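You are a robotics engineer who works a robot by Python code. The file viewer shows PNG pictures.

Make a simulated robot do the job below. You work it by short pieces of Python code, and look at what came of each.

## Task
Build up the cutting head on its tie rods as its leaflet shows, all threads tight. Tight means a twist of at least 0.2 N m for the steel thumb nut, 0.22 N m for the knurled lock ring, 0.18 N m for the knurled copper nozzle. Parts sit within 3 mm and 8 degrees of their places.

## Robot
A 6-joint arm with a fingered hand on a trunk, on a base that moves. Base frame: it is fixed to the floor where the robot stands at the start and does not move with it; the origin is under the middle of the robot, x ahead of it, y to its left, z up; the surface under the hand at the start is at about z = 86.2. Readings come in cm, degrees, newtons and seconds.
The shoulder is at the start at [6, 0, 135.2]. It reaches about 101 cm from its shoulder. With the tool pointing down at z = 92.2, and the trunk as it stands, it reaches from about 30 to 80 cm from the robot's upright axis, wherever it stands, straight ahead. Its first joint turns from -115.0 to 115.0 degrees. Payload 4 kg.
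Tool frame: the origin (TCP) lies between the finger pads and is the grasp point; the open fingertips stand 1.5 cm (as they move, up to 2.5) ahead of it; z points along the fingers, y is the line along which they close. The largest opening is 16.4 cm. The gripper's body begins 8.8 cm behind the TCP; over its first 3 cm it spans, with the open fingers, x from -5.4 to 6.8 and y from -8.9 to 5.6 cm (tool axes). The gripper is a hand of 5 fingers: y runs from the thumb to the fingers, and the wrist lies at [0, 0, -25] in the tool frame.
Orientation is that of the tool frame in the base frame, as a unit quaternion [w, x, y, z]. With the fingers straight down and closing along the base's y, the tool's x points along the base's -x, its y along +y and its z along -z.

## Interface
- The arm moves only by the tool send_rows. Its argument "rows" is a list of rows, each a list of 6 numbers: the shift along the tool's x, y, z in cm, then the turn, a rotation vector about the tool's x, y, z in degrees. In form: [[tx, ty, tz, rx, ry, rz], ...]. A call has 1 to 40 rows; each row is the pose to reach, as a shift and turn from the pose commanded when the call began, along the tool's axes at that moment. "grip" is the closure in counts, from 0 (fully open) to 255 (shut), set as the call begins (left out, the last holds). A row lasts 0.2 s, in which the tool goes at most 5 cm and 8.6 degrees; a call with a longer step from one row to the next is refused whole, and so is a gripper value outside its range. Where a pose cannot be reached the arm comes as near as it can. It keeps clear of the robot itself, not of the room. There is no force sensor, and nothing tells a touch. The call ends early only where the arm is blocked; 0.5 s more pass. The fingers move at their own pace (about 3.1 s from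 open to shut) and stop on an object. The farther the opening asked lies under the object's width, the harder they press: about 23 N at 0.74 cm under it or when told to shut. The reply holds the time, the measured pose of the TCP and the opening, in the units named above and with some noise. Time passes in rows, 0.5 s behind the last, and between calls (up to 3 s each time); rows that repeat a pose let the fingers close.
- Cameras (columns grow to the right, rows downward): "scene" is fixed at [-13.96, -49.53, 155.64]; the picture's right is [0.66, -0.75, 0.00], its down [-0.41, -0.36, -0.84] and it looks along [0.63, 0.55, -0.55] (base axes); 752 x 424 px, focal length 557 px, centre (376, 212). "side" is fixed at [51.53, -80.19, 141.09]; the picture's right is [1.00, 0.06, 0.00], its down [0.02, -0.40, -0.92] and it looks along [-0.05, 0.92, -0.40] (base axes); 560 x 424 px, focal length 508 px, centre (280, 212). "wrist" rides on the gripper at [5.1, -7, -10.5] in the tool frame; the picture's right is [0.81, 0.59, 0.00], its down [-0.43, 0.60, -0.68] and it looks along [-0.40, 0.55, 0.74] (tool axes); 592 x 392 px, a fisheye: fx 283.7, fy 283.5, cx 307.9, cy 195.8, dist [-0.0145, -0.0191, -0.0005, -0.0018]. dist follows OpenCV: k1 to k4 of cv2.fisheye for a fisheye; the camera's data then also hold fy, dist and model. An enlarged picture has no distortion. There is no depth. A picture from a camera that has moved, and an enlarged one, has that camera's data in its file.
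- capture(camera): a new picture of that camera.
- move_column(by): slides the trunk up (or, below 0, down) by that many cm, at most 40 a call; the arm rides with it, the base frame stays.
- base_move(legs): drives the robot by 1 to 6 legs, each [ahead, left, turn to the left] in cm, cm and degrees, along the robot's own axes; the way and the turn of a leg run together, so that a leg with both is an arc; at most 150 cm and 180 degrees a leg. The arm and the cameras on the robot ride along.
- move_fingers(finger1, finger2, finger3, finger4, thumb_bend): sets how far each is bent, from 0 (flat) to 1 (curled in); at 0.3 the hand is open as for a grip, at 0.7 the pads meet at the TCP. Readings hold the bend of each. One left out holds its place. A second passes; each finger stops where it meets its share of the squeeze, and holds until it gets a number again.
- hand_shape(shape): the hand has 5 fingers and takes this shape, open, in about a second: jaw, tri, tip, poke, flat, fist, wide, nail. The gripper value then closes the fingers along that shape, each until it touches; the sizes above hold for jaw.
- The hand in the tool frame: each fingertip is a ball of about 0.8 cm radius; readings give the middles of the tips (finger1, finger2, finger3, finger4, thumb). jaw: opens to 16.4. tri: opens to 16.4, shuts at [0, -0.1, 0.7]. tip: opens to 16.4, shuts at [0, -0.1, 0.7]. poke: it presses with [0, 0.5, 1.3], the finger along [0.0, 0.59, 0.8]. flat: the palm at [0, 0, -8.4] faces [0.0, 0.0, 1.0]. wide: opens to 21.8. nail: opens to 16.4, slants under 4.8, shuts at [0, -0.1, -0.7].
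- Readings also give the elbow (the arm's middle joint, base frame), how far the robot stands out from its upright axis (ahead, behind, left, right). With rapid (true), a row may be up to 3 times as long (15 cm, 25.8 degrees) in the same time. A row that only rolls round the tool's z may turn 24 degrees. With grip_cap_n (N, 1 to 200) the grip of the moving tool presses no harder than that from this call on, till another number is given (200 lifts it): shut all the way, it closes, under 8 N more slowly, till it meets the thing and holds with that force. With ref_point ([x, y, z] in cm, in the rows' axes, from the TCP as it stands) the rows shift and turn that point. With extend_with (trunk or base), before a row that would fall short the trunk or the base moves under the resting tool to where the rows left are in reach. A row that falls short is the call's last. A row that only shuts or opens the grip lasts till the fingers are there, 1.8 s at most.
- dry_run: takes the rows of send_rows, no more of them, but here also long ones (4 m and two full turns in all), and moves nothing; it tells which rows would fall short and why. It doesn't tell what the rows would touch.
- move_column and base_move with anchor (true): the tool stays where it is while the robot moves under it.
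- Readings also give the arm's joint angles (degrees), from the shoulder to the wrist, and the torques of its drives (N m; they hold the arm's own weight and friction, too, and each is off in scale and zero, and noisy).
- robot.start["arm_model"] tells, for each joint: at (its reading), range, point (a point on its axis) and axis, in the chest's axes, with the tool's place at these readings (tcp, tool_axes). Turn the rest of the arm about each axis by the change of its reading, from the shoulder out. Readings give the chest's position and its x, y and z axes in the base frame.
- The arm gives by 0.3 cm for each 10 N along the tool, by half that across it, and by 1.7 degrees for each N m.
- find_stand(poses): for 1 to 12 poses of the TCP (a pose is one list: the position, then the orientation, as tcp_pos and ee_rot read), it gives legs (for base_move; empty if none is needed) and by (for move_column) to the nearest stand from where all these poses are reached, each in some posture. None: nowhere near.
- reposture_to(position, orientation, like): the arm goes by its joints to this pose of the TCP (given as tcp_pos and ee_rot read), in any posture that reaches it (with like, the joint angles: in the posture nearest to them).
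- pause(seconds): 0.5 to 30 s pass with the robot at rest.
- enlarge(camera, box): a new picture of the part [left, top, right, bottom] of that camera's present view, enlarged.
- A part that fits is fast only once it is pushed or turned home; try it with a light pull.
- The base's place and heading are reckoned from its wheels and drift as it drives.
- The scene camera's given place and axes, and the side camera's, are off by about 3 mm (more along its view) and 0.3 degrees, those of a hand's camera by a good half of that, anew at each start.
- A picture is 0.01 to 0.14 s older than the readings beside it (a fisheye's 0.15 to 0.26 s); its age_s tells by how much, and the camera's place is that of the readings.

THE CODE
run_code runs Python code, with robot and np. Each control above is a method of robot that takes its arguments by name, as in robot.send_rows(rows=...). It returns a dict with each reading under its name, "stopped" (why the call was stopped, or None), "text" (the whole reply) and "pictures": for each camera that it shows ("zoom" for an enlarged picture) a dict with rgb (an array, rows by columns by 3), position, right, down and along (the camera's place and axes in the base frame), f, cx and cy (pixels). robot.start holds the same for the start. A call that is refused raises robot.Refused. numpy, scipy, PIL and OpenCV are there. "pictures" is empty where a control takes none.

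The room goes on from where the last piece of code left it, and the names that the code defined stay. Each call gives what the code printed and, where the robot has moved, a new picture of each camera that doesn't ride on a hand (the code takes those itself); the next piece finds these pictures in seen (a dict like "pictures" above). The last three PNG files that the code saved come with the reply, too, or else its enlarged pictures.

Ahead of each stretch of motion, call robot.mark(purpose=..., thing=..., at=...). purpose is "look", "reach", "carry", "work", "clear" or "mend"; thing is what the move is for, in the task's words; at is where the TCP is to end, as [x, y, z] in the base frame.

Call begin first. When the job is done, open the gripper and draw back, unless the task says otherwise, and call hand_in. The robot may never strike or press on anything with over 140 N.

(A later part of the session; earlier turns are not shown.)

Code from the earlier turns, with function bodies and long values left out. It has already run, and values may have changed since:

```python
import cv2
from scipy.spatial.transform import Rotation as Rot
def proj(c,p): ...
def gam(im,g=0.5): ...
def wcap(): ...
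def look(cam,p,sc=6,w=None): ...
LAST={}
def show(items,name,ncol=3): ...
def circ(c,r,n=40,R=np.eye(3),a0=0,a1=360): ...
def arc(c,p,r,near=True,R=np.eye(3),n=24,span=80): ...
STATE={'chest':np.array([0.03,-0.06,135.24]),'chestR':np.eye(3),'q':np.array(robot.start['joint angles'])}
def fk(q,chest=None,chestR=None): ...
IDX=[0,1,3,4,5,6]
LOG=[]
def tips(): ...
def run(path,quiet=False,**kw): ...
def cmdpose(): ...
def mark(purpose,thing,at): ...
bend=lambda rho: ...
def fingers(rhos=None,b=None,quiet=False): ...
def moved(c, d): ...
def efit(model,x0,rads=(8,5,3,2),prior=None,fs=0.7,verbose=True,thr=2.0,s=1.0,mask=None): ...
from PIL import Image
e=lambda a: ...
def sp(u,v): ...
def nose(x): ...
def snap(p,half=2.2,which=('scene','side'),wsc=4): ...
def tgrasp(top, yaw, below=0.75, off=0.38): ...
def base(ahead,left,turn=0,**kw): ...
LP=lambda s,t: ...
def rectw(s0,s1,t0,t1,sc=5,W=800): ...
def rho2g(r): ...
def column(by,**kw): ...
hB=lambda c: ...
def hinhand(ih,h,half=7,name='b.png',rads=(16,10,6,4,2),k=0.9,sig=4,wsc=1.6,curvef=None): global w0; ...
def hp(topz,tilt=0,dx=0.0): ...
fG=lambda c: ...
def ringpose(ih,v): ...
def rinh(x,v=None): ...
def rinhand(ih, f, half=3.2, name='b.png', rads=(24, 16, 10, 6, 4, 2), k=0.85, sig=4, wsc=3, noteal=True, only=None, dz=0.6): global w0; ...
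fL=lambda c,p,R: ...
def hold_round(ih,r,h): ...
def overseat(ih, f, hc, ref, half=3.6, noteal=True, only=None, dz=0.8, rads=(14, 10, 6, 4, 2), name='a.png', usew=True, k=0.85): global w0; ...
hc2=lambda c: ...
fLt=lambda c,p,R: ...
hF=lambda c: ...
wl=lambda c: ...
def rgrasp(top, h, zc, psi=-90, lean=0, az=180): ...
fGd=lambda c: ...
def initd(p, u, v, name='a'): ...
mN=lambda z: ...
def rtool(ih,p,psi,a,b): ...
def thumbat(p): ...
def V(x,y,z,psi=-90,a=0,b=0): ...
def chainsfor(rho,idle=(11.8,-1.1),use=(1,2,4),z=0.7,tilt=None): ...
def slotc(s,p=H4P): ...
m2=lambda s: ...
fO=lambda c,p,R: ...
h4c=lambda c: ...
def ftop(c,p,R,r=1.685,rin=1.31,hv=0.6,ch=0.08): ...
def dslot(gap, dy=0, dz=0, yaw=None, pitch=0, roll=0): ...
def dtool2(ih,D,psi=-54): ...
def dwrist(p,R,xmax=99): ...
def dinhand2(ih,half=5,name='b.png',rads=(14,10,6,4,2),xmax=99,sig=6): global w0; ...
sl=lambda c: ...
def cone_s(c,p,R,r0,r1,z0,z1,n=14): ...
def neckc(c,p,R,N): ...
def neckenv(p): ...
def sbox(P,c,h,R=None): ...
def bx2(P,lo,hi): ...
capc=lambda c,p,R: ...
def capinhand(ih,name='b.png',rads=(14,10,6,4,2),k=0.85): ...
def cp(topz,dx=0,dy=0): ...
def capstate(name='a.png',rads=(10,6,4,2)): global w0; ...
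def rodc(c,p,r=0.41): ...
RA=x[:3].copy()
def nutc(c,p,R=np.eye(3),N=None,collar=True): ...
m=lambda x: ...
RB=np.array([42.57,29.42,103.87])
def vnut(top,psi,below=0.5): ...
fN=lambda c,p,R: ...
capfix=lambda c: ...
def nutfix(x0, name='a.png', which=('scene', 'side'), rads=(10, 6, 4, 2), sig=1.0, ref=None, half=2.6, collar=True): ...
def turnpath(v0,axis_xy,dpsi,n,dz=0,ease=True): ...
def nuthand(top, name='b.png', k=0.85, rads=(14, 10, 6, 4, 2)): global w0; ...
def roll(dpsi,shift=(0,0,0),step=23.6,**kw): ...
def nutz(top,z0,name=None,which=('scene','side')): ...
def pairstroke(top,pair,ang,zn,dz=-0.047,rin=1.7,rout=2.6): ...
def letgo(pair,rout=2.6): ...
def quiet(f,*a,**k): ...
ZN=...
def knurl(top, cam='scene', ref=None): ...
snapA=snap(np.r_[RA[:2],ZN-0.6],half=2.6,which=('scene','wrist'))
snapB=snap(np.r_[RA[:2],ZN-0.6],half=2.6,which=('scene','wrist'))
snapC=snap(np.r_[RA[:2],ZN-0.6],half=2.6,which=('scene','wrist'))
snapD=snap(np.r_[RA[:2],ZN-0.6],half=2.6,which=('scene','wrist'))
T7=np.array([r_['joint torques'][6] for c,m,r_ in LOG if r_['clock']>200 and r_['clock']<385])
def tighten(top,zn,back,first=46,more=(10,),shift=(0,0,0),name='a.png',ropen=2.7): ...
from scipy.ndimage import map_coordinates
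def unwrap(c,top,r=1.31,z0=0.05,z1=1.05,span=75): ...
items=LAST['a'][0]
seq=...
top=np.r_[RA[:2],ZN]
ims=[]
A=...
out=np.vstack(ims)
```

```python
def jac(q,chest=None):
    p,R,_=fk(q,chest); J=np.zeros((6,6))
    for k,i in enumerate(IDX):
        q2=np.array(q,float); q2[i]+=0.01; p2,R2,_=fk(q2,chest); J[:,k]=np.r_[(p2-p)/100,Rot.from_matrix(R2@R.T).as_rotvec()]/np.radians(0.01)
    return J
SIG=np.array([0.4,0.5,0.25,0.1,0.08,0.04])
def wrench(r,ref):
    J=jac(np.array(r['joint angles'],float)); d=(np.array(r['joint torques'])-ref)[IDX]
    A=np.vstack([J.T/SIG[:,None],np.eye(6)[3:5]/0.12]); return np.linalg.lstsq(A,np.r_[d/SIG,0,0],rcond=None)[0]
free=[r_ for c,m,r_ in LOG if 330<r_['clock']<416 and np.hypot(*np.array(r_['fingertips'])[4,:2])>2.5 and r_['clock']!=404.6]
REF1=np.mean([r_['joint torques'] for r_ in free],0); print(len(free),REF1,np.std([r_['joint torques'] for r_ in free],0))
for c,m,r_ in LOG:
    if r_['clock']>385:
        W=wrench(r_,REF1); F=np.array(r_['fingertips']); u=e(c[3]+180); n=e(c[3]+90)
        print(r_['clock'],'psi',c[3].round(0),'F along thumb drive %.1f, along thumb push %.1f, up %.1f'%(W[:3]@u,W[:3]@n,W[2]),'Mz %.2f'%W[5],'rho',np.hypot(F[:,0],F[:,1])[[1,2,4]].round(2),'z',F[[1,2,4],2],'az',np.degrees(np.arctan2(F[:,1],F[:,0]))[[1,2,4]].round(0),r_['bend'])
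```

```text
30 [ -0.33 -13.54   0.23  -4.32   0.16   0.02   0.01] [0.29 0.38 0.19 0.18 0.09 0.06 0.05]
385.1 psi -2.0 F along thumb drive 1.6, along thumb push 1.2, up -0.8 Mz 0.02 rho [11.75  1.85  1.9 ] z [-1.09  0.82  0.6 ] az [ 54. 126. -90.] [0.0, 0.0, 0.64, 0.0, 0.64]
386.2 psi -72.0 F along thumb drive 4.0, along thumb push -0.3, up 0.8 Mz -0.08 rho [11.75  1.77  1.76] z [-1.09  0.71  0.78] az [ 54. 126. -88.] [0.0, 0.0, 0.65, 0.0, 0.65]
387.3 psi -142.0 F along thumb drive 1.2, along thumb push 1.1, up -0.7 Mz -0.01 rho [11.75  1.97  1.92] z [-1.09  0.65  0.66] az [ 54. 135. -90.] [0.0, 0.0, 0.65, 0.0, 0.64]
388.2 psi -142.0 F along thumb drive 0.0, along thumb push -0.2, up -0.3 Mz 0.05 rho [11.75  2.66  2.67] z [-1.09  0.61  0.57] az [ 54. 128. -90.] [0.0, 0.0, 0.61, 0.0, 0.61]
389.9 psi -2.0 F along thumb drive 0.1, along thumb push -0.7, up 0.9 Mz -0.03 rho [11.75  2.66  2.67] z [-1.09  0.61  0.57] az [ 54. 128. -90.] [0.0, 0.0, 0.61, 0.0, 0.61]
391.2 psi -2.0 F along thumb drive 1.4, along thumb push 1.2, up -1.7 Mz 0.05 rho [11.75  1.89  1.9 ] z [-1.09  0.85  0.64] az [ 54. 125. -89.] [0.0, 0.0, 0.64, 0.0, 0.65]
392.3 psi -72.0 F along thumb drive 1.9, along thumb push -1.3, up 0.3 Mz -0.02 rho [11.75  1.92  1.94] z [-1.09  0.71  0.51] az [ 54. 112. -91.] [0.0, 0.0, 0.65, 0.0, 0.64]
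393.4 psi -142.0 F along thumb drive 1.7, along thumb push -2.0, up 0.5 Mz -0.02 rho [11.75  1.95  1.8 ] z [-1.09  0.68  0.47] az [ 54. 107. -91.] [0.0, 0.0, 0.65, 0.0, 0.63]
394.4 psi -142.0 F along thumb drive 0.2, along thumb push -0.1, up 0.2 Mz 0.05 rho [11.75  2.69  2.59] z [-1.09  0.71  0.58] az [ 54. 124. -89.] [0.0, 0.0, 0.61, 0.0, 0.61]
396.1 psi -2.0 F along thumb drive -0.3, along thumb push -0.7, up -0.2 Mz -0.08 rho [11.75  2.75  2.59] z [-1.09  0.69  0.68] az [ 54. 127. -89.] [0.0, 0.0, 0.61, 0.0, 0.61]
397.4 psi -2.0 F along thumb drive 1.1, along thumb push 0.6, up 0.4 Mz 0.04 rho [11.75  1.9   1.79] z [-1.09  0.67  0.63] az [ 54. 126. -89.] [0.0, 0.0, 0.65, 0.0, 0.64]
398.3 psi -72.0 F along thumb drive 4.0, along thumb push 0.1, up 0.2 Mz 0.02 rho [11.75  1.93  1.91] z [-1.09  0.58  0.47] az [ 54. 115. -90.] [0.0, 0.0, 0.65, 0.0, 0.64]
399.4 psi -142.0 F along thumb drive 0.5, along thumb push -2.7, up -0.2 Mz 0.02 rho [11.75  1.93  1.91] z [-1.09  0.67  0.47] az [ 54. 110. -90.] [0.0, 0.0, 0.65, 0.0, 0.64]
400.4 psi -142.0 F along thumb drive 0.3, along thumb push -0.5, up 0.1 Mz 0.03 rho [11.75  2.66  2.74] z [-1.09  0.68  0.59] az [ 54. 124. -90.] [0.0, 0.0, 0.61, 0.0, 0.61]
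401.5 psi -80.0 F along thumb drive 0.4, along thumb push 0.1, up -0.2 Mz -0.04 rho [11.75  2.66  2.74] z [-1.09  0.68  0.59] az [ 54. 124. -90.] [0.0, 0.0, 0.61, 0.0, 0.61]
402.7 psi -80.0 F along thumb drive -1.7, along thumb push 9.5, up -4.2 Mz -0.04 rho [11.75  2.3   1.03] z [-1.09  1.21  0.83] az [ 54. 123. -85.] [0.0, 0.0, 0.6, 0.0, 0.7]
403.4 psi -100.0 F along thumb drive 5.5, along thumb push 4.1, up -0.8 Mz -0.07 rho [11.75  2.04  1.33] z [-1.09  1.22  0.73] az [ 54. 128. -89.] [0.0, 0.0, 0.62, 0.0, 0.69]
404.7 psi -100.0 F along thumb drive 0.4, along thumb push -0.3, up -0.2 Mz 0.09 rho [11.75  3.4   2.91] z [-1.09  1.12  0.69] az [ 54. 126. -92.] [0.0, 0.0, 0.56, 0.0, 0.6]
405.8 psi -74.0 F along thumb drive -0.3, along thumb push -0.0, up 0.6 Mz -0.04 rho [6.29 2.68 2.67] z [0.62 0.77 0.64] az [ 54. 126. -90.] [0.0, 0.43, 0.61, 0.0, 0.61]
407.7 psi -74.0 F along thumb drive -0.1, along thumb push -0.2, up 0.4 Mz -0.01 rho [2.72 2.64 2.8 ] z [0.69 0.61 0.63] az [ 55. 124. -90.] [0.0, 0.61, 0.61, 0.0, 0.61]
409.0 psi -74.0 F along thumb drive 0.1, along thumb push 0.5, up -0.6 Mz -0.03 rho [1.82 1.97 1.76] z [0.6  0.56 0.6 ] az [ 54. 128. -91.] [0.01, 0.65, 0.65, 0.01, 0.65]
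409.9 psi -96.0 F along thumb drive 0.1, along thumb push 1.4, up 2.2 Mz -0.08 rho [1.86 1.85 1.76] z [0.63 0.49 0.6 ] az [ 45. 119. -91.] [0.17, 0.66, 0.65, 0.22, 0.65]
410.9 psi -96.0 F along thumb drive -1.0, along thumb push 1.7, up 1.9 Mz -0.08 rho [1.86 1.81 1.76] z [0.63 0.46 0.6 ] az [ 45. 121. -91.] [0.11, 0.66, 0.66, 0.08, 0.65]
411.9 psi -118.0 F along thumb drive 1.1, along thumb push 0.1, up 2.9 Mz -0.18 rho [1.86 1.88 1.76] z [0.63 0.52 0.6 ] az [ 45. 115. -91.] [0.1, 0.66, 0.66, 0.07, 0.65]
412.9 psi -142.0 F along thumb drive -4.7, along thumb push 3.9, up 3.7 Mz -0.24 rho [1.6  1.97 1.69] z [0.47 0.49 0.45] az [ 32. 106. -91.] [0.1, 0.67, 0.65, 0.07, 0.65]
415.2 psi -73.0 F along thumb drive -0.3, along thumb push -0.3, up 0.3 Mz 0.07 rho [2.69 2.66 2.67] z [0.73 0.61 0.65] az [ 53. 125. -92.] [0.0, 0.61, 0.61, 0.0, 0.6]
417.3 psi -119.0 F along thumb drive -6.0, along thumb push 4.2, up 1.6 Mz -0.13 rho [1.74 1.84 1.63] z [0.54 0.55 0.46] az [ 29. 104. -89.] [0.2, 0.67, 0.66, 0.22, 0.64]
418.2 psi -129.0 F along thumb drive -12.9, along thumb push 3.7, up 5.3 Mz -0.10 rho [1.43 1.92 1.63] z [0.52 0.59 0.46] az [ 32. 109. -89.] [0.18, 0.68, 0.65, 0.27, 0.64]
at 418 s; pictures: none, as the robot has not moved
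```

```python
r=fingers(b=[0.0,bend(2.7),bend(2.7),bend(2.7),bend(2.7)],quiet=True)
c0=STATE['cmd'].copy(); r=quiet(roll,-73-c0[3],shift=(0,0.02,0.03),step=9.5); print(tips(),STATE['cmd'])
def phase(top,cam='scene',c=None):
    c=c or look(cam,top-[0,0,0.6],sc=6); return unwrap(c,top)
def strips(seq,name='b.png'):
    ims=[]
    for n,(A,im) in seq:
        im=cv2.resize(gam(im,0.7),None,fx=3,fy=1.8,interpolation=cv2.INTER_CUBIC); cv2.putText(im,n,(5,25),0,0.8,(255,255,0),2); ims.append(im)
    out=np.vstack(ims)
    for a in range(0,len(A),40): out[:,a*3:a*3+1][::6]=(255,0,255)
    Image.fromarray(out).save(name)
def report(r,ref,tag=''):
    W=wrench(r,ref); F=np.array(r['fingertips']); c=STATE['cmd']; u=e(c[3]+180); n=e(c[3]+90)
    print(tag,r['clock'],r['stopped'],'psi %.0f'%c[3],'tq7 %.2f Mz %.2f'%(r['joint torques'][6],W[5]),'F u %.1f n %.1f up %.1f'%(W[:3]@u,W[:3]@n,W[2]),'off',(STATE['meas']-c)[:3].round(2),'\n     rho',np.hypot(F[:,0],F[:,1]).round(2),'z',F[:,2],'lag',((np.array([-18,54,126,-162,-90])-np.degrees(np.arctan2(F[:,1],F[:,0]))+180)%360-180).round(0))
SEQ=[('open',phase(top))]
nuthand(top,name='a.png')
```

```text
[[  10.39    2.93    2.79    5.05    2.72]
 [ -17.7    51.92  124.03 -163.32  -89.37]
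 [   0.14    0.58    0.54    1.28    0.69]]
[[  10.71    2.88    2.79    2.87    2.76]
 [ -17.66   53.05  124.03 -160.43  -89.58]
 [  -0.1     0.68    0.54    0.73    0.59]] [ 42.56  19.65 104.95 -73.     0.     0.  ]
  hand axis - nut [-0.04 -0.02] | meas [ 42.57  19.65 104.9 ] true-meas [-0.09  0.16]
at 421 s; pictures: scene, side, a.png
```

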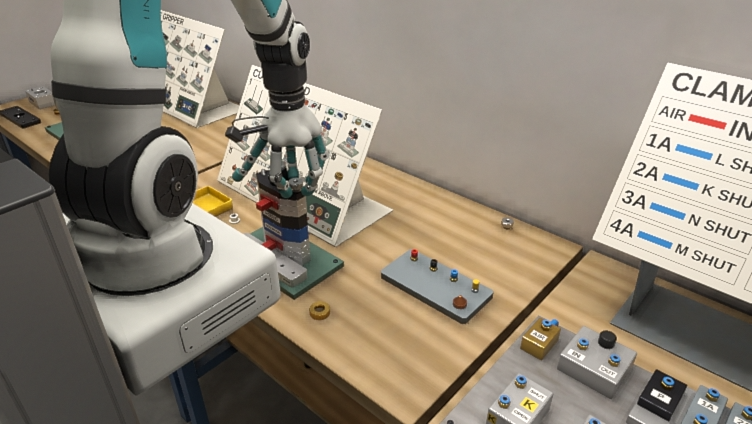

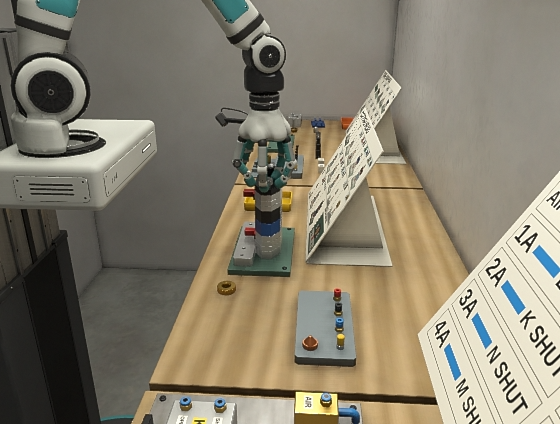

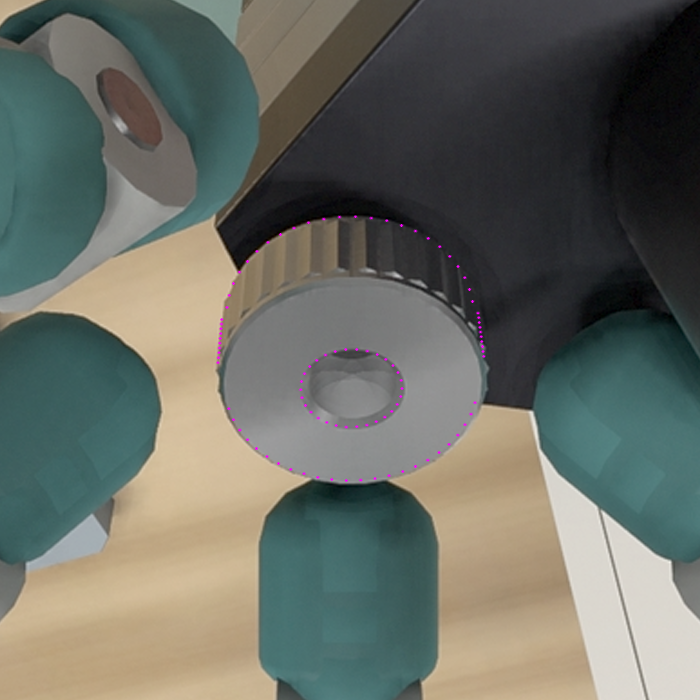

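```python
r=quiet(fingers,b=[0.0]+[bend(0.9)]*4); report(r,REF1,'shut'); SEQ.append(('shut',phase(top)))
for k in range(4):
    r=quiet(roll,-15,step=7.5); report(r,REF1,k); SEQ.append((str(k),phase(top)))
    W=wrench(r,REF1)
    if r['joint torques'][6]>0.36 or np.hypot(*W[:2])>16 or r['stopped']: break
strips(SEQ); show(snap(top-[0,0,0.6],half=3,which=('scene','side','wrist')),'a.png')
```

```text
shut 422.4 None psi -73 tq7 0.04 Mz -0.02 F u -0.1 n 7.1 up -6.2 off [-0.4  -0.15  0.15] 
     rho [11.56  2.27  2.24  1.76  1.35] z [-0.82  1.2   1.09  1.14  0.91] lag [ 0. -1.  0.  2. -3.]
0 423.3 None psi -88 tq7 0.09 Mz -0.09 F u 0.9 n 2.4 up -1.9 off [-0.2  -0.14  0.15] 
     rho [11.98  1.76  1.53  1.41  1.38] z [-1.13  1.15  0.99  0.98  0.83] lag [  0.  10. -10.  -7.   1.]
1 424.3 None psi -103 tq7 -0.01 Mz 0.03 F u 5.4 n 3.5 up -3.1 off [-0.28 -0.35  0.22] 
     rho [11.98  1.97  1.32  1.23  1.26] z [-1.13  1.28  1.07  0.9   0.87] lag [  0.  -1. -25.   6.  -2.]
2 425.2 None psi -118 tq7 -0.04 Mz 0.05 F u 3.2 n 6.3 up -3.2 off [-0.28 -0.01  0.41] 
     rho [11.98  1.97  1.48  1.23  1.16] z [-1.13  1.28  0.92  0.91  0.81] lag [  0.  -1. -38.  -6.  -1.]
3 426.3 None psi -133 tq7 0.06 Mz -0.04 F u 6.6 n 3.8 up -3.8 off [-0.31 -0.25  0.33] 
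     rho [11.98  1.84  1.3   1.23  1.13] z [-1.13  1.4   1.14  0.91  0.77] lag [  0.  -2. -34.  -6.  -1.]
at 427 s; pictures: scene, side, b.png, a.png
```

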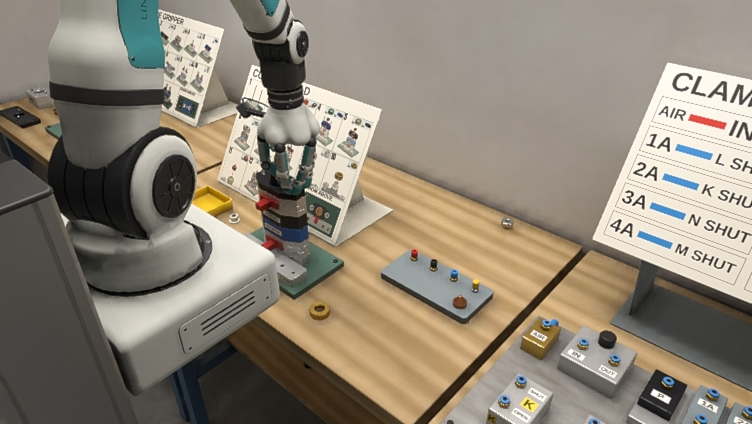

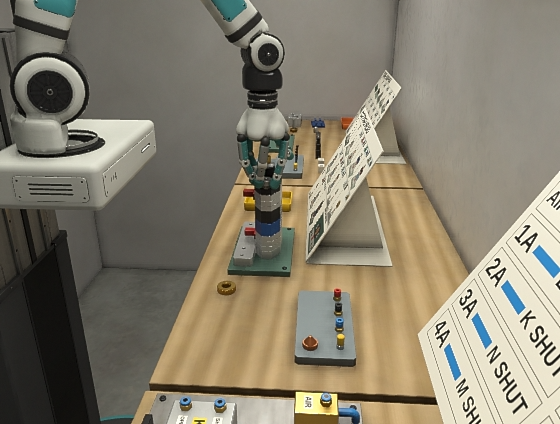

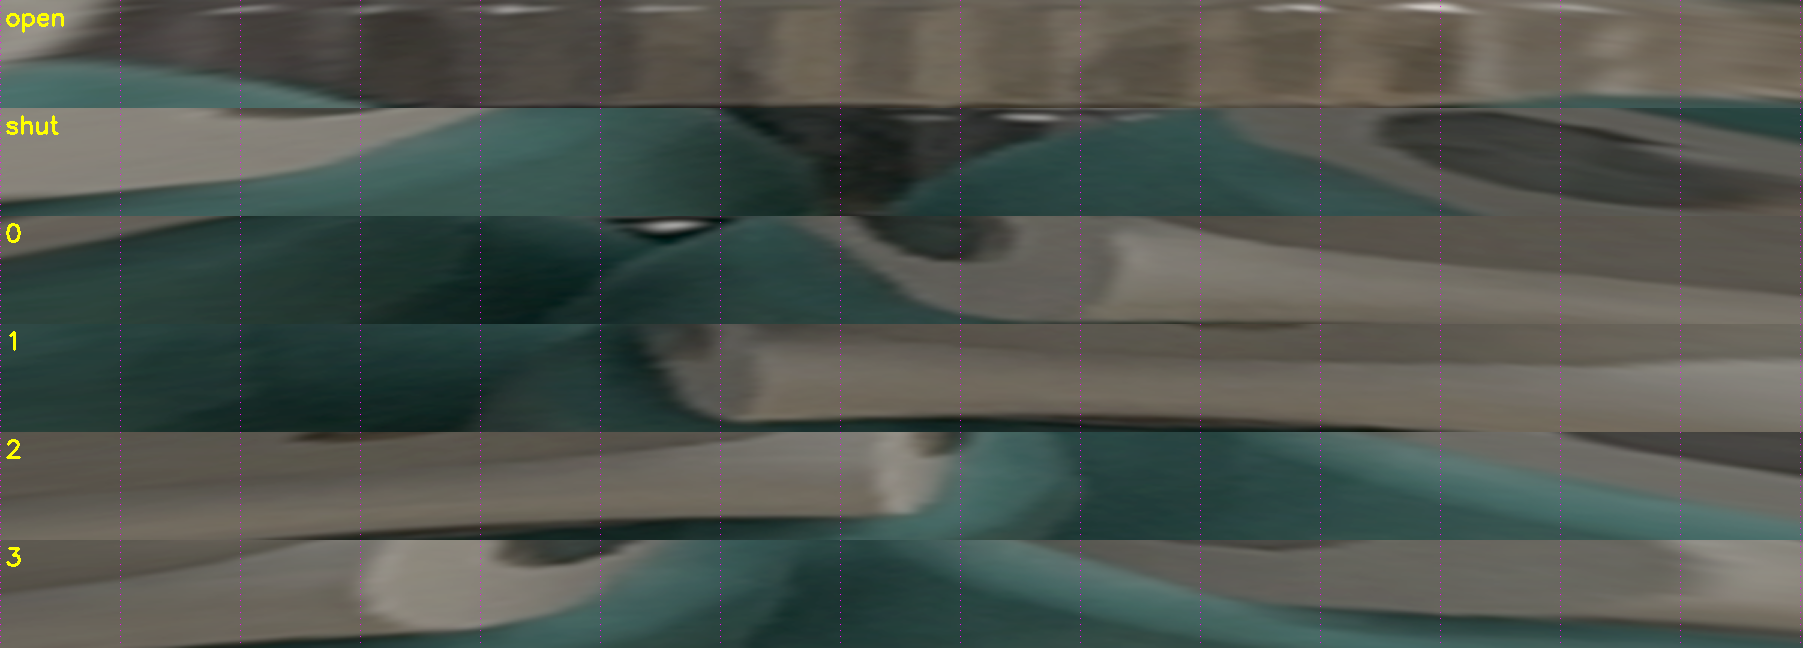

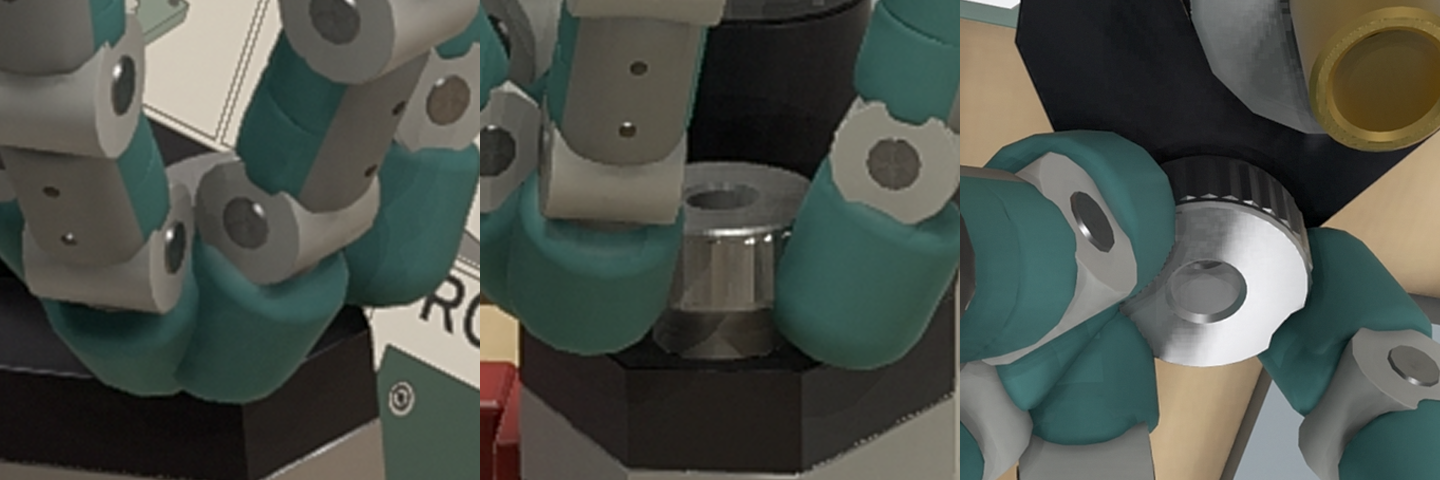

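```python
mark('mend','first steel thumb nut',STATE['cmd'])
c0=STATE['cmd'].copy()
r=run([c0],grip=rho2g(2.75),quiet=True); print(tips(),r['bend'])
r=quiet(roll,-73-c0[3],shift=(0,0,0.1),step=20); print(tips()[0],r['bend'],STATE['cmd'])
SEQ=[SEQ[0],('again',phase(top))]; strips(SEQ)
print([(r_['clock'],round(float((m-c)[3]),2),r_['joint torques'][6]) for c,m,r_ in LOG if r_['clock']>405])
nuthand(top,name='a.png'); print(nutz(RA,ZN))
```

```text
[[  11.9     2.8     2.82   11.46    2.73]
 [ -18.22   54.44  126.5  -162.28  -89.37]
 [  -1.1     0.68    0.73   -0.66    0.74]] [0.0, 0.6, 0.6, 0.09, 0.6]
[11.9   2.8   2.82 11.25  2.73] [0.0, 0.6, 0.6, 0.1, 0.6] [ 42.56  19.65 105.05 -73.     0.     0.  ]
[(405.8, 0.26, 0.05), (407.7, 0.1, 0.01), (409.0, 0.1, 0.04), (409.9, 0.41, 0.07), (410.9, 0.57, 0.09), (411.9, 0.42, 0.17), (412.9, 0.07, 0.24), (415.2, 0.15, -0.06), (417.3, 0.34, 0.15), (418.2, 0.18, 0.13), (419.5, 0.08, -0.05), (421.1, 0.15, -0.02), (422.4, -0.01, 0.04), (423.3, -0.06, 0.09), (424.3, 0.09, -0.01), (425.2, 0.01, -0.04), (426.3, 0.13, 0.06), (428.6, 0.13, -0.05), (429.7, 0.15, 0.02)]
  hand axis - nut [-0.38 -0.2 ] | meas [ 42.3   19.5  105.37] true-meas [-0.15  0.13]
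104.90740854301244
at 430 s; pictures: scene, side, b.png, a.png
```

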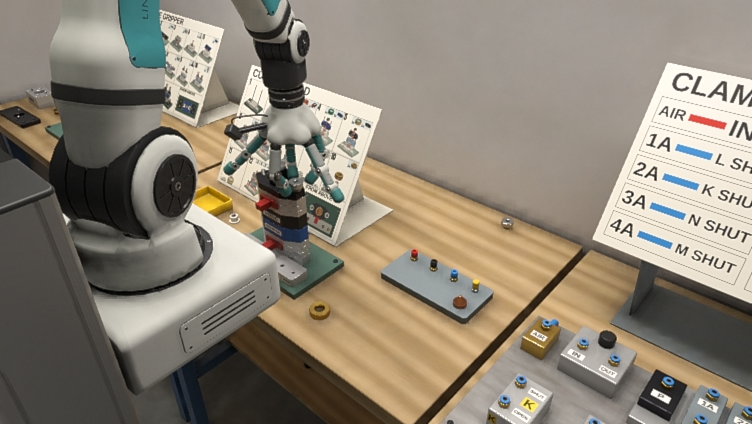

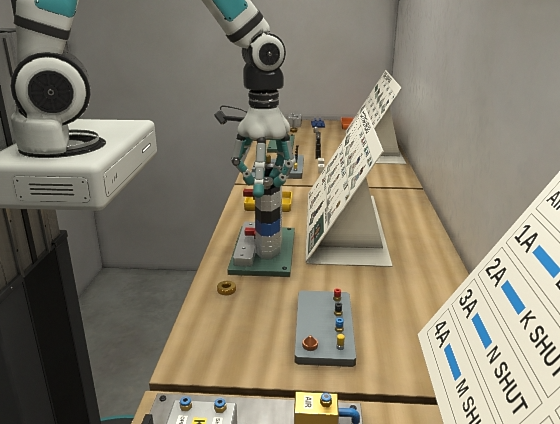

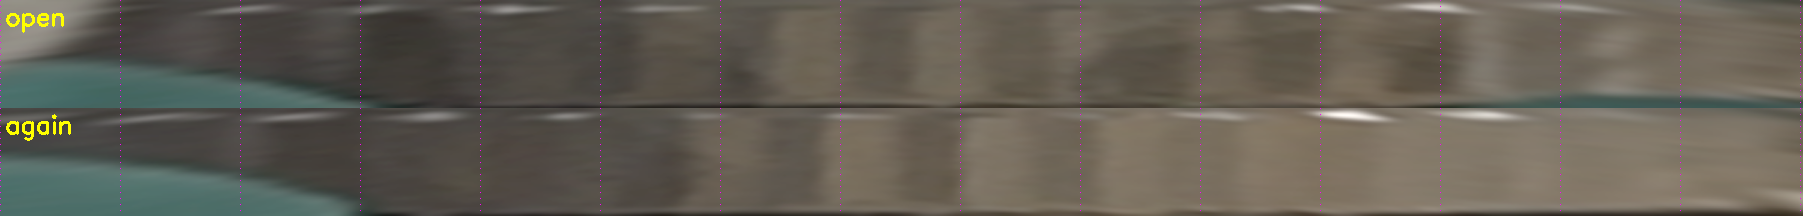

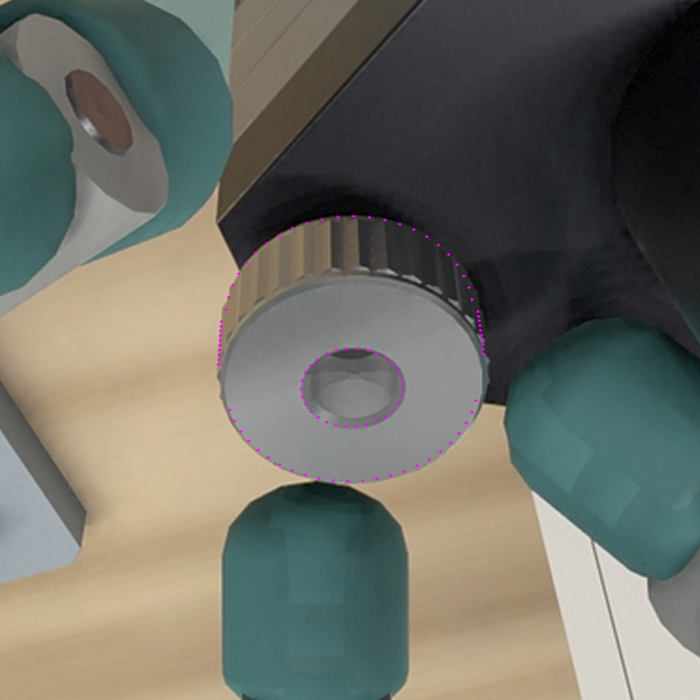

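```python
for c,m,r_ in LOG[-4:]: print(r_['clock'],r_['stopped'],(m-c)[:3].round(2),wrench(r_,REF1).round(2),r_['joint torques'])
print(STATE['cmd'],cmdpose(),cmdpose())
print(r['text'])
show(snap(top+[0,0,0.5],half=6,which=('scene','side','wrist'),wsc=1.6),'a.png')
```

```text
425.2 None [-0.28 -0.01  0.41] [ 7.09 -0.17 -3.23 -0.02  0.05  0.05] [0.7, -13.15, 0.25, -7.1, -0.32, -1.52, -0.04]
426.3 None [-0.31 -0.25  0.33] [ 7.32  2.23 -3.82 -0.04 -0.01 -0.04] [-0.34, -13.67, -0.3, -7.46, 0.0, -1.88, 0.06]
428.6 None [-0.28 -0.16  0.39] [ 0.2   0.24 -0.36  0.05  0.02  0.05] [-0.05, -13.43, 0.64, -4.38, 0.23, -0.04, -0.05]
429.7 None [-0.26 -0.15  0.32] [-0.13  0.56 -0.95 -0.01 -0.   -0.01] [-0.58, -13.21, 0.29, -4.11, 0.24, 0.0, 0.02]
[ 42.56  19.65 105.05 -73.     0.     0.  ] [ 42.25  19.47 105.31 -73.     0.06   0.42] [ 42.25  19.47 105.31 -73.     0.06   0.42]
clock: 429.7
tcp_pos: [42.3, 19.5, 105.37]
ee_rot: [-0.002, 0.594, 0.805, -0.002]
grip_width: 3.95
shape: tri
bend: [0.0, 0.6, 0.6, 0.1, 0.6]
fingertips: [[11.3, -3.72, -1.1], [1.63, 2.28, 0.68], [-1.68, 2.27, 0.73], [-10.71, -3.44, -0.57], [0.03, -2.73, 0.74]]
joint angles: [-22.6, 9.9, 0.0, 132.7, 0.1, 37.6, 5.5]
joint torques: [-0.58, -13.21, 0.29, -4.11, 0.24, 0.0, 0.02]
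elbow: [16.9, 8.57, 160.07]
joints allow a turn about the tool's z of: [160.0, -170.0]
trunk travel left (down, up): [-78.9, 20.1]
robot x, y, heading: [1.65, 5.0, 0.3]
stands out: [47.6, 33.1, 30.8, 30.8]
chest position: [1.64, 5.1, 126.13]
chest axes: [[1.0, 0.0009, -0.0009], [-0.0009, 1.0, -0.0014], [0.0009, 0.0014, 1.0]]
at 430 s; pictures: scene, side, a.png
```

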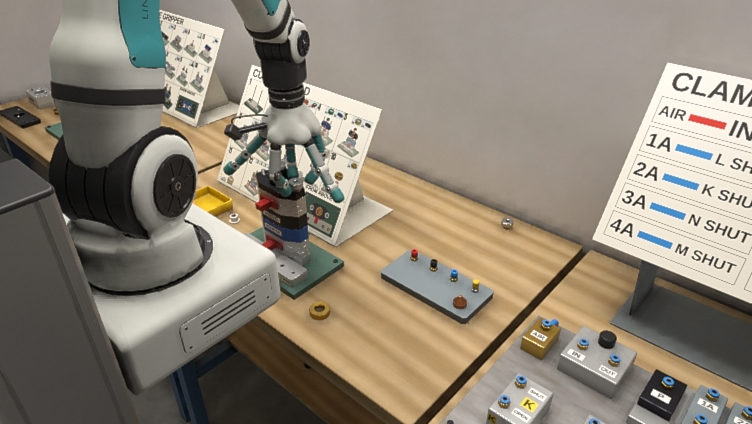

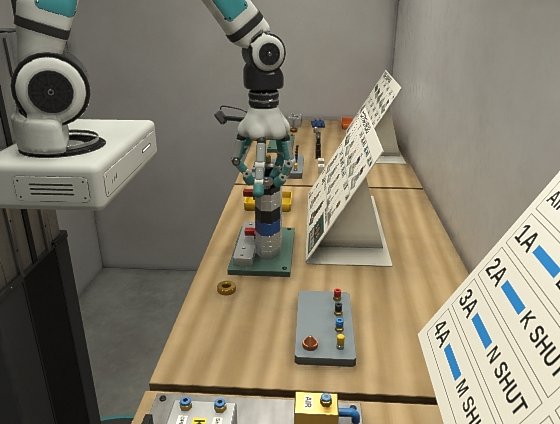

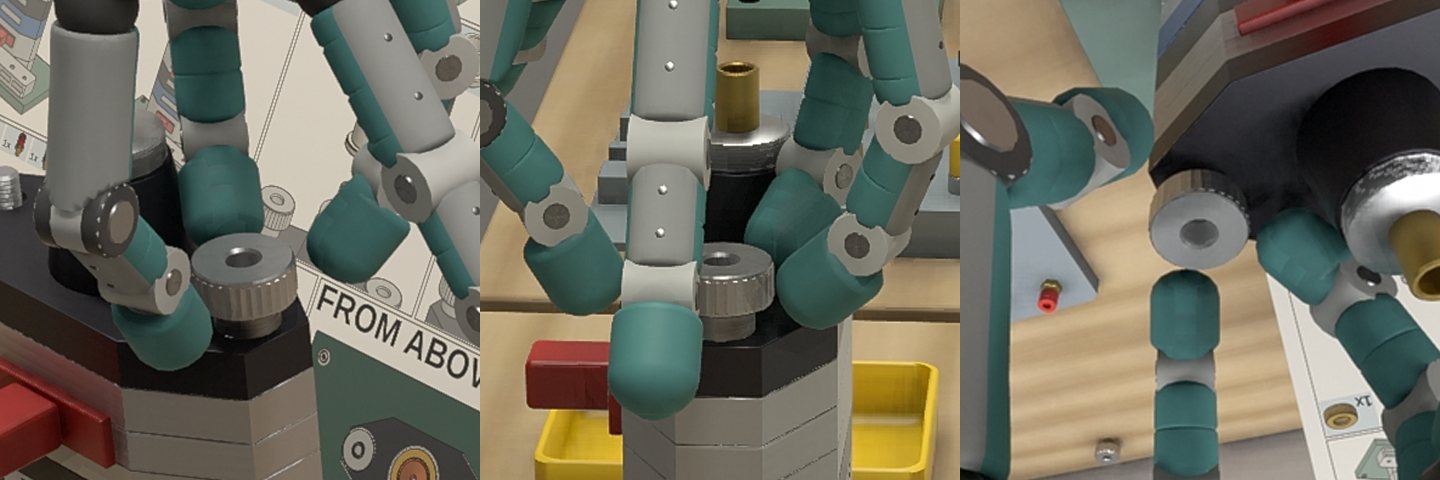

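```python
STATE['cmd']=cmdpose()
def topview(c,top,refit=True,size=420,r=1.45):
    if c['cam']=='wrist' and refit:
        m=lambda d:[(moved(c,np.r_[d,0,0,0,0]),cv) for cv in [circ(top,0.49,30),arc(moved(c,np.r_[d,0,0,0,0]),top,1.225,False)]]
        d=efit(m,[0,0.2],rads=(30,16,8,4,2),verbose=False); c=moved(c,np.r_[d,0,0,0,0])
    g=np.linspace(-r,r,size); X,Y=np.meshgrid(g,-g); uv=proj(c,np.c_[X.ravel()+top[0],Y.ravel()+top[1],np.full(X.size,top[2])])
    G=np.asarray(c['rgb']).astype(float).mean(2); im=map_coordinates(G,[uv[:,1],uv[:,0]],order=1).reshape(size,size)
    hp_=cv2.GaussianBlur(im,(0,0),1.5)-cv2.GaussianBlur(im,(0,0),12); return np.clip(128+hp_*14,0,255).astype(np.uint8)
w0=wcap(); cw=look('wrist',top,sc=6,w=w0); csn=look('scene',top,sc=6)
ims=[topview(snapA[1][1][0],top),topview(snapB[1][1][0],top),topview(snapC[1][1][0],top),topview(snapD[1][1][0],top),topview(items[1][1][0],top),topview(items[3][1][0],top),topview(cw,top),topview(csn,top)]
Image.fromarray(np.vstack([np.hstack(ims[:4]),np.hstack(ims[4:])])).save('a.png')
```

```text
at 430 s; pictures: scene, side, a.png
```

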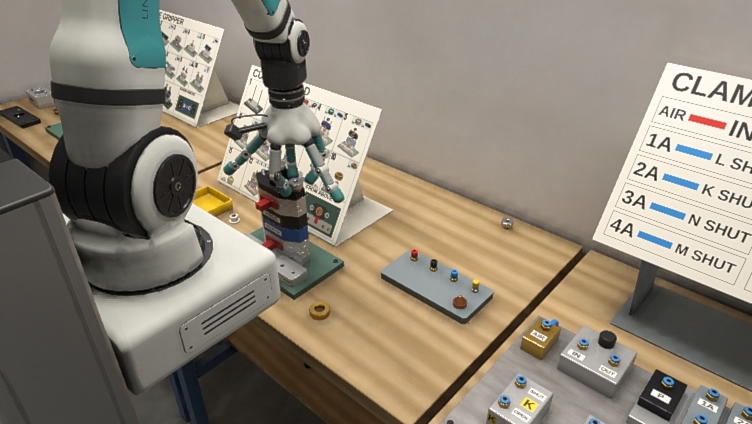

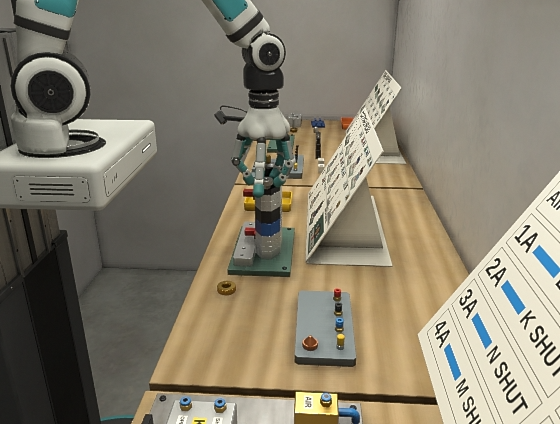

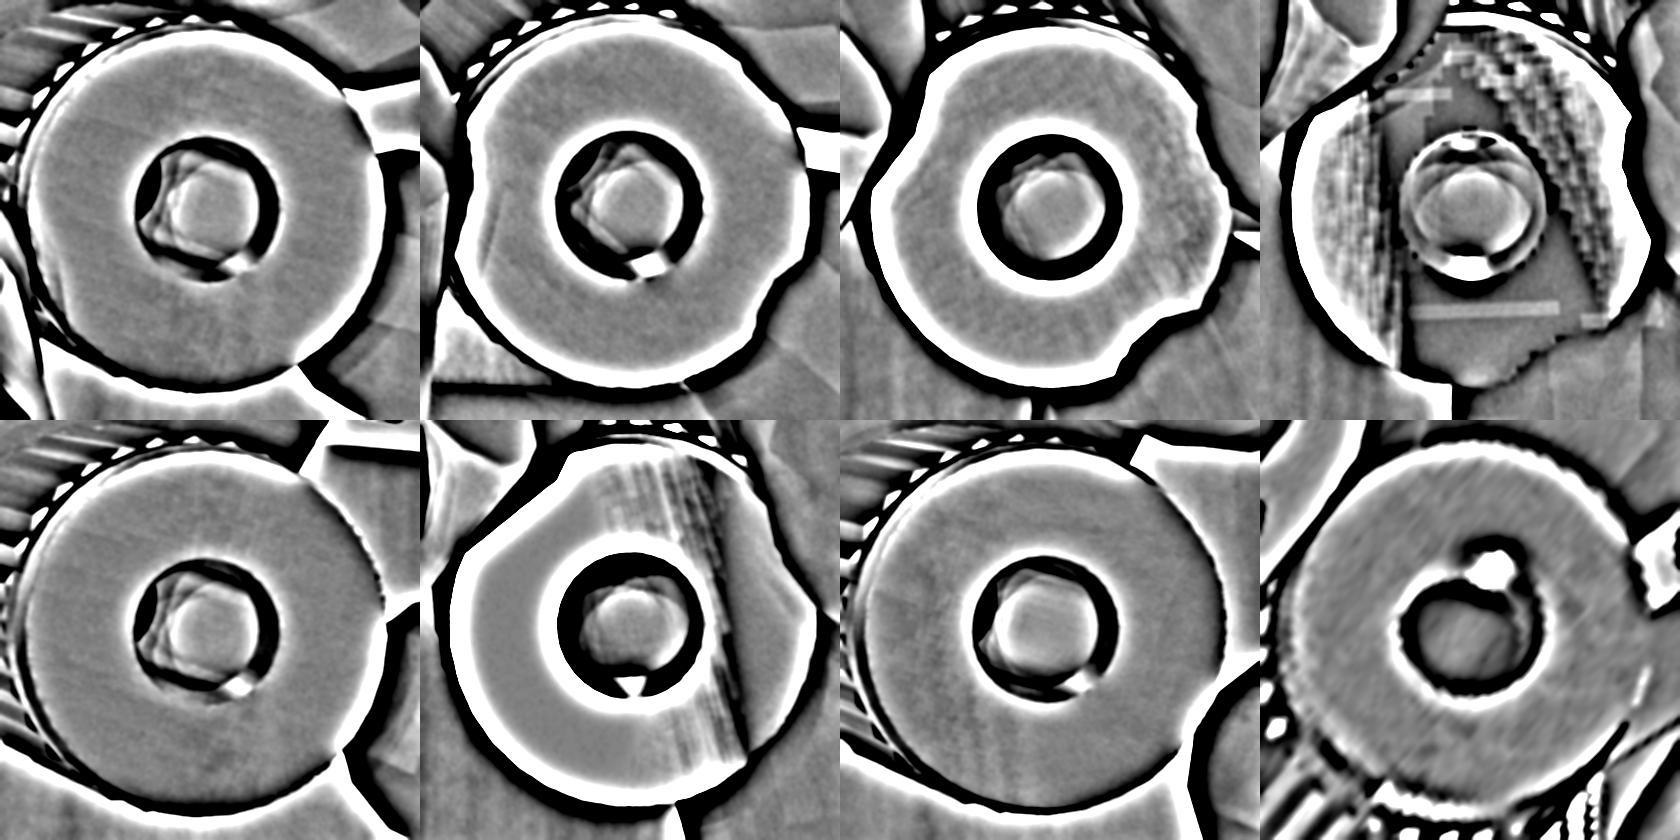

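```python
import inspect
r=STATE['r']; print({k:v for k,v in r.items() if k not in('pictures','text')})
print(r['text'][:1500])
print(top,ZN,RA,RB,REF1)
S=snap(np.r_[top[:2],ZN-0.6],half=4,which=('scene','side','wrist')); show(S,'a.png',ncol=3)
```

```text
{'stopped': None, 'clock': 429.7, 'tcp_pos': [42.3, 19.5, 105.37], 'ee_rot': [-0.002, 0.594, 0.805, -0.002], 'grip_width': 3.95, 'shape': 'tri', 'bend': [0.0, 0.6, 0.6, 0.1, 0.6], 'fingertips': [[11.3, -3.72, -1.1], [1.63, 2.28, 0.68], [-1.68, 2.27, 0.73], [-10.71, -3.44, -0.57], [0.03, -2.73, 0.74]], 'joint angles': [-22.6, 9.9, 0.0, 132.7, 0.1, 37.6, 5.5], 'joint torques': [-0.58, -13.21, 0.29, -4.11, 0.24, 0.0, 0.02], 'elbow': [16.9, 8.57, 160.07], "joints allow a turn about the tool's z of": [160.0, -170.0], 'trunk travel left (down, up)': [-78.9, 20.1], 'robot x, y, heading': [1.65, 5.0, 0.3], 'stands out': [47.6, 33.1, 30.8, 30.8], 'chest position': [1.64, 5.1, 126.13], 'chest axes': [[1.0, 0.0009, -0.0009], [-0.0009, 1.0, -0.0014], [0.0009, 0.0014, 1.0]]}
clock: 429.7
tcp_pos: [42.3, 19.5, 105.37]
ee_rot: [-0.002, 0.594, 0.805, -0.002]
grip_width: 3.95
shape: tri
bend: [0.0, 0.6, 0.6, 0.1, 0.6]
fingertips: [[11.3, -3.72, -1.1], [1.63, 2.28, 0.68], [-1.68, 2.27, 0.73], [-10.71, -3.44, -0.57], [0.03, -2.73, 0.74]]
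joint angles: [-22.6, 9.9, 0.0, 132.7, 0.1, 37.6, 5.5]
joint torques: [-0.58, -13.21, 0.29, -4.11, 0.24, 0.0, 0.02]
elbow: [16.9, 8.57, 160.07]
joints allow a turn about the tool's z of: [160.0, -170.0]
trunk travel left (down, up): [-78.9, 20.1]
robot x, y, heading: [1.65, 5.0, 0.3]
stands out: [47.6, 33.1, 30.8, 30.8]
chest position: [1.64, 5.1, 126.13]
chest axes: [[1.0, 0.0009, -0.0009], [-0.0009, 1.0, -0.0014], [0.0009, 0.0014, 1.0]]
[ 42.52  19.83 104.9 ] 104.89871115752537 [ 42.52  19.83 103.87] [ 42.57  29.42 103.87] [ -0.33 -13.54   0.23  -4.32   0.16   0.02   0.01]
at 430 s; pictures: a.png
```

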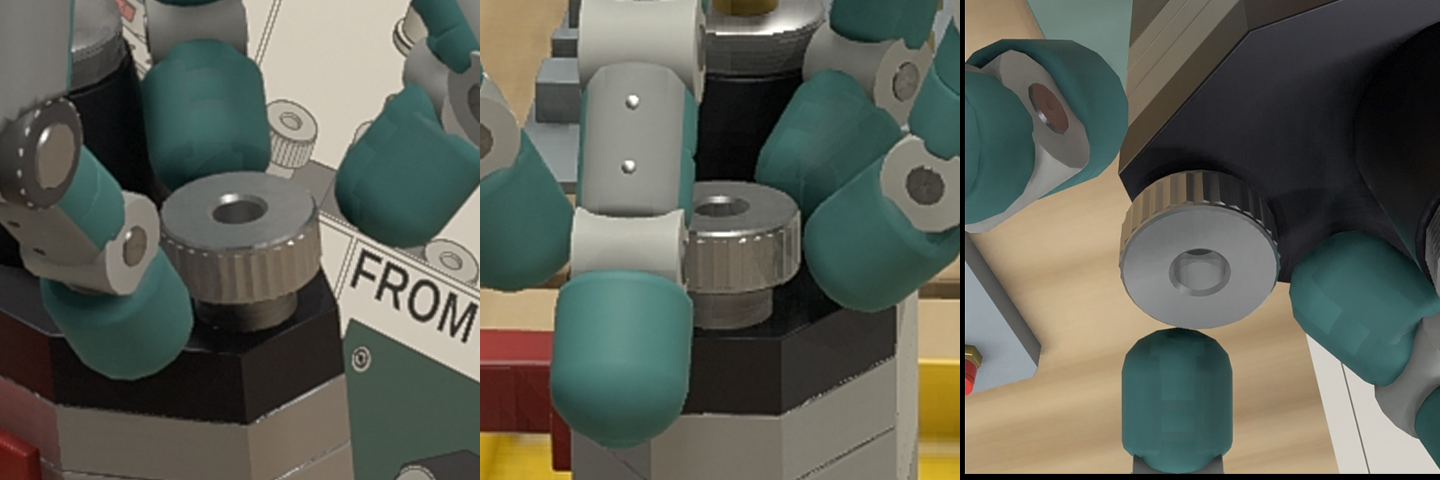

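```python
PH=[('before',phase(top))]
mark('work','steel thumb nut',[42.56,19.65,105.05])
v=np.array([42.56,19.65,105.10,-73,0,0.])
r=run([v,v,v,v],grip=255); report(r,REF1,'grip')
r=fingers(b=[0,None,None,0,None]); report(r,REF1,'frozen')
PH.append(('grip',phase(top)))
c=STATE['cmd']; r=roll(-18,shift=0.3*e(c[3]-18+90)-0.1*e(c[3]-18+180),step=9); report(r,REF1,'roll1')
S=snap(np.r_[top[:2],ZN-0.6],half=3.5,which=('scene','side','wrist')); show(S,'a.png',ncol=3)
```

```text
t 431.0 stopped None | meas [ 42.5   19.71 105.13 -73.17   0.05   0.32] off [-0.06  0.06  0.03 -0.17  0.05  0.32] | w 2.1 bend [0.03, 0.65, 0.65, 0.09, 0.65]
   q [-22.7, 10.8, 0.0, 132.1, 0.1, 37.4, 5.9] tq [0.07, -13.6, 0.13, -4.41, 0.2, -0.07, -0.01]
grip 431.0 None psi -73 tq7 -0.01 Mz 0.01 F u -0.2 n 0.3 up -0.3 off [-0.06  0.06  0.03] 
     rho [11.68  1.76  1.9  11.52  1.69] z [-0.93  0.68  0.67 -0.81  0.62] lag [0. 3. 0. 0. 3.]
t 431.9 stopped None | meas [ 42.49  19.72 105.12 -73.17   0.05   0.32] off [-0.07  0.07  0.02 -0.17  0.05  0.32] | w 9.97 bend [0.0, 0.65, 0.65, 0.08, 0.65]
   q [-22.7, 10.8, 0.0, 132.2, 0.1, 37.3, 5.9] tq [0.31, -14.32, -0.2, -4.83, -0.1, 0.09, -0.02]
[[  11.73    1.71    1.9    11.61    1.69]
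 [ -17.97   51.39  125.78 -161.99  -92.71]
 [  -1.17    0.65    0.67   -1.      0.62]]
frozen 431.9 None psi -73 tq7 -0.02 Mz 0.03 F u -1.6 n -0.1 up 2.3 off [-0.07  0.07  0.02] 
     rho [11.73  1.71  1.9  11.61  1.69] z [-1.17  0.65  0.67 -1.    0.62] lag [-0.  3.  0. -0.  3.]
t 432.7 stopped None | meas [ 42.58  19.51 105.02 -90.65  -0.16   0.32] off [-0.28 -0.03 -0.08  0.35 -0.16  0.32] | w 9.97 bend [0.0, 0.65, 0.66, 0.08, 0.65]
   q [-22.4, 11.0, 0.0, 131.8, 0.2, 37.5, 23.0] tq [-0.7, -15.0, 0.3, -6.56, 0.27, -1.06, 0.06]
roll1 432.7 None psi -91 tq7 0.06 Mz -0.05 F u 2.3 n 3.5 up 0.4 off [-0.28 -0.03 -0.08] 
     rho [11.73  1.86  1.72 11.61  1.69] z [-1.17  0.7   0.58 -1.    0.62] lag [-0. 12. 12. -0.  3.]
at 433 s; pictures: scene, side, a.png
```

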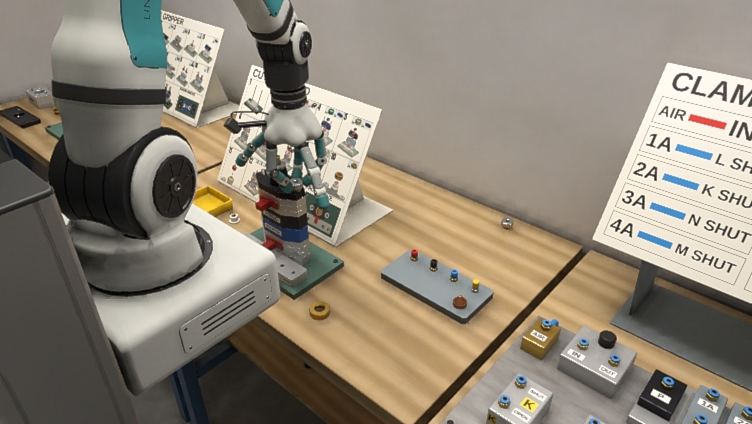

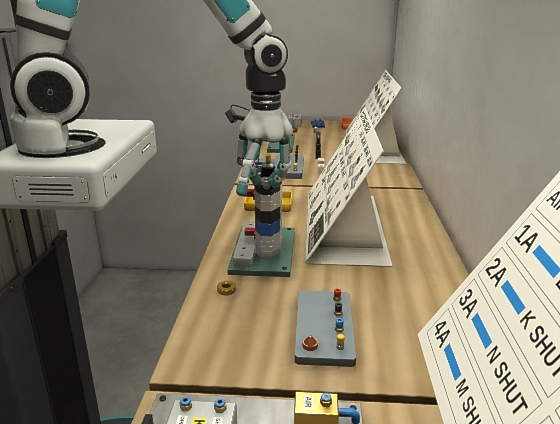

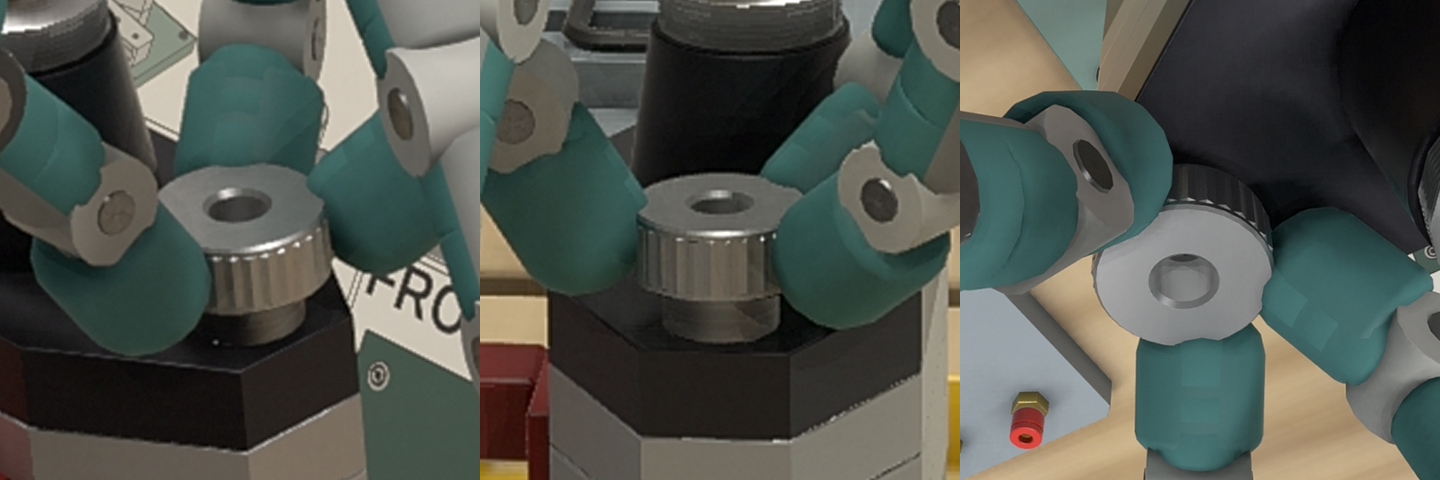

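```python
C0=np.array([42.53,19.68])
def tq(r,ref,C0):
    W=wrench(r,ref); d=(STATE['meas'][:2]-C0)/100
    return r['joint torques'][6]-ref[6], -(d[0]*W[1]-d[1]*W[0])
def tstep(psi,n,u,z,C0=C0,ref=None,step=8,tag=''):
    ref=REF1 if ref is None else ref
    c=STATE['cmd']; p=np.r_[C0,z]+n*e(psi+90)+u*e(psi+180)
    r=roll(psi-c[3],shift=p-c[:3],step=step,quiet=True); report(r,ref,tag); a,b=tq(r,ref,C0); d=np.r_[STATE['meas'][:2]-C0,0]
    print('     hand off nut: n %.2f u %.2f | nut torque %.2f+%.2f=%.2f'%(d@e(psi+90),d@e(psi+180),a,b,a+b)); return r
r=tstep(-108,0.6,0.15,105.10)
PH.append(('108',phase(top)))
S=snap(np.r_[top[:2],ZN-0.6],half=3.5,which=('scene','side','wrist')); show(S,'a.png',ncol=3); strips(PH)
```

```text
433.6 None psi -108 tq7 0.18 Mz -0.16 F u -3.1 n 8.4 up 2.1 off [-0.46  0.12 -0.08] 
     rho [11.73  1.59  1.67 11.61  1.85] z [-1.17  0.46  0.62 -1.    0.5 ] lag [-0. 24. 19. -0.  3.]
     hand off nut: n 0.13 u 0.13 | nut torque 0.17+0.01=0.19
at 434 s; pictures: scene, side, a.png, b.png
```

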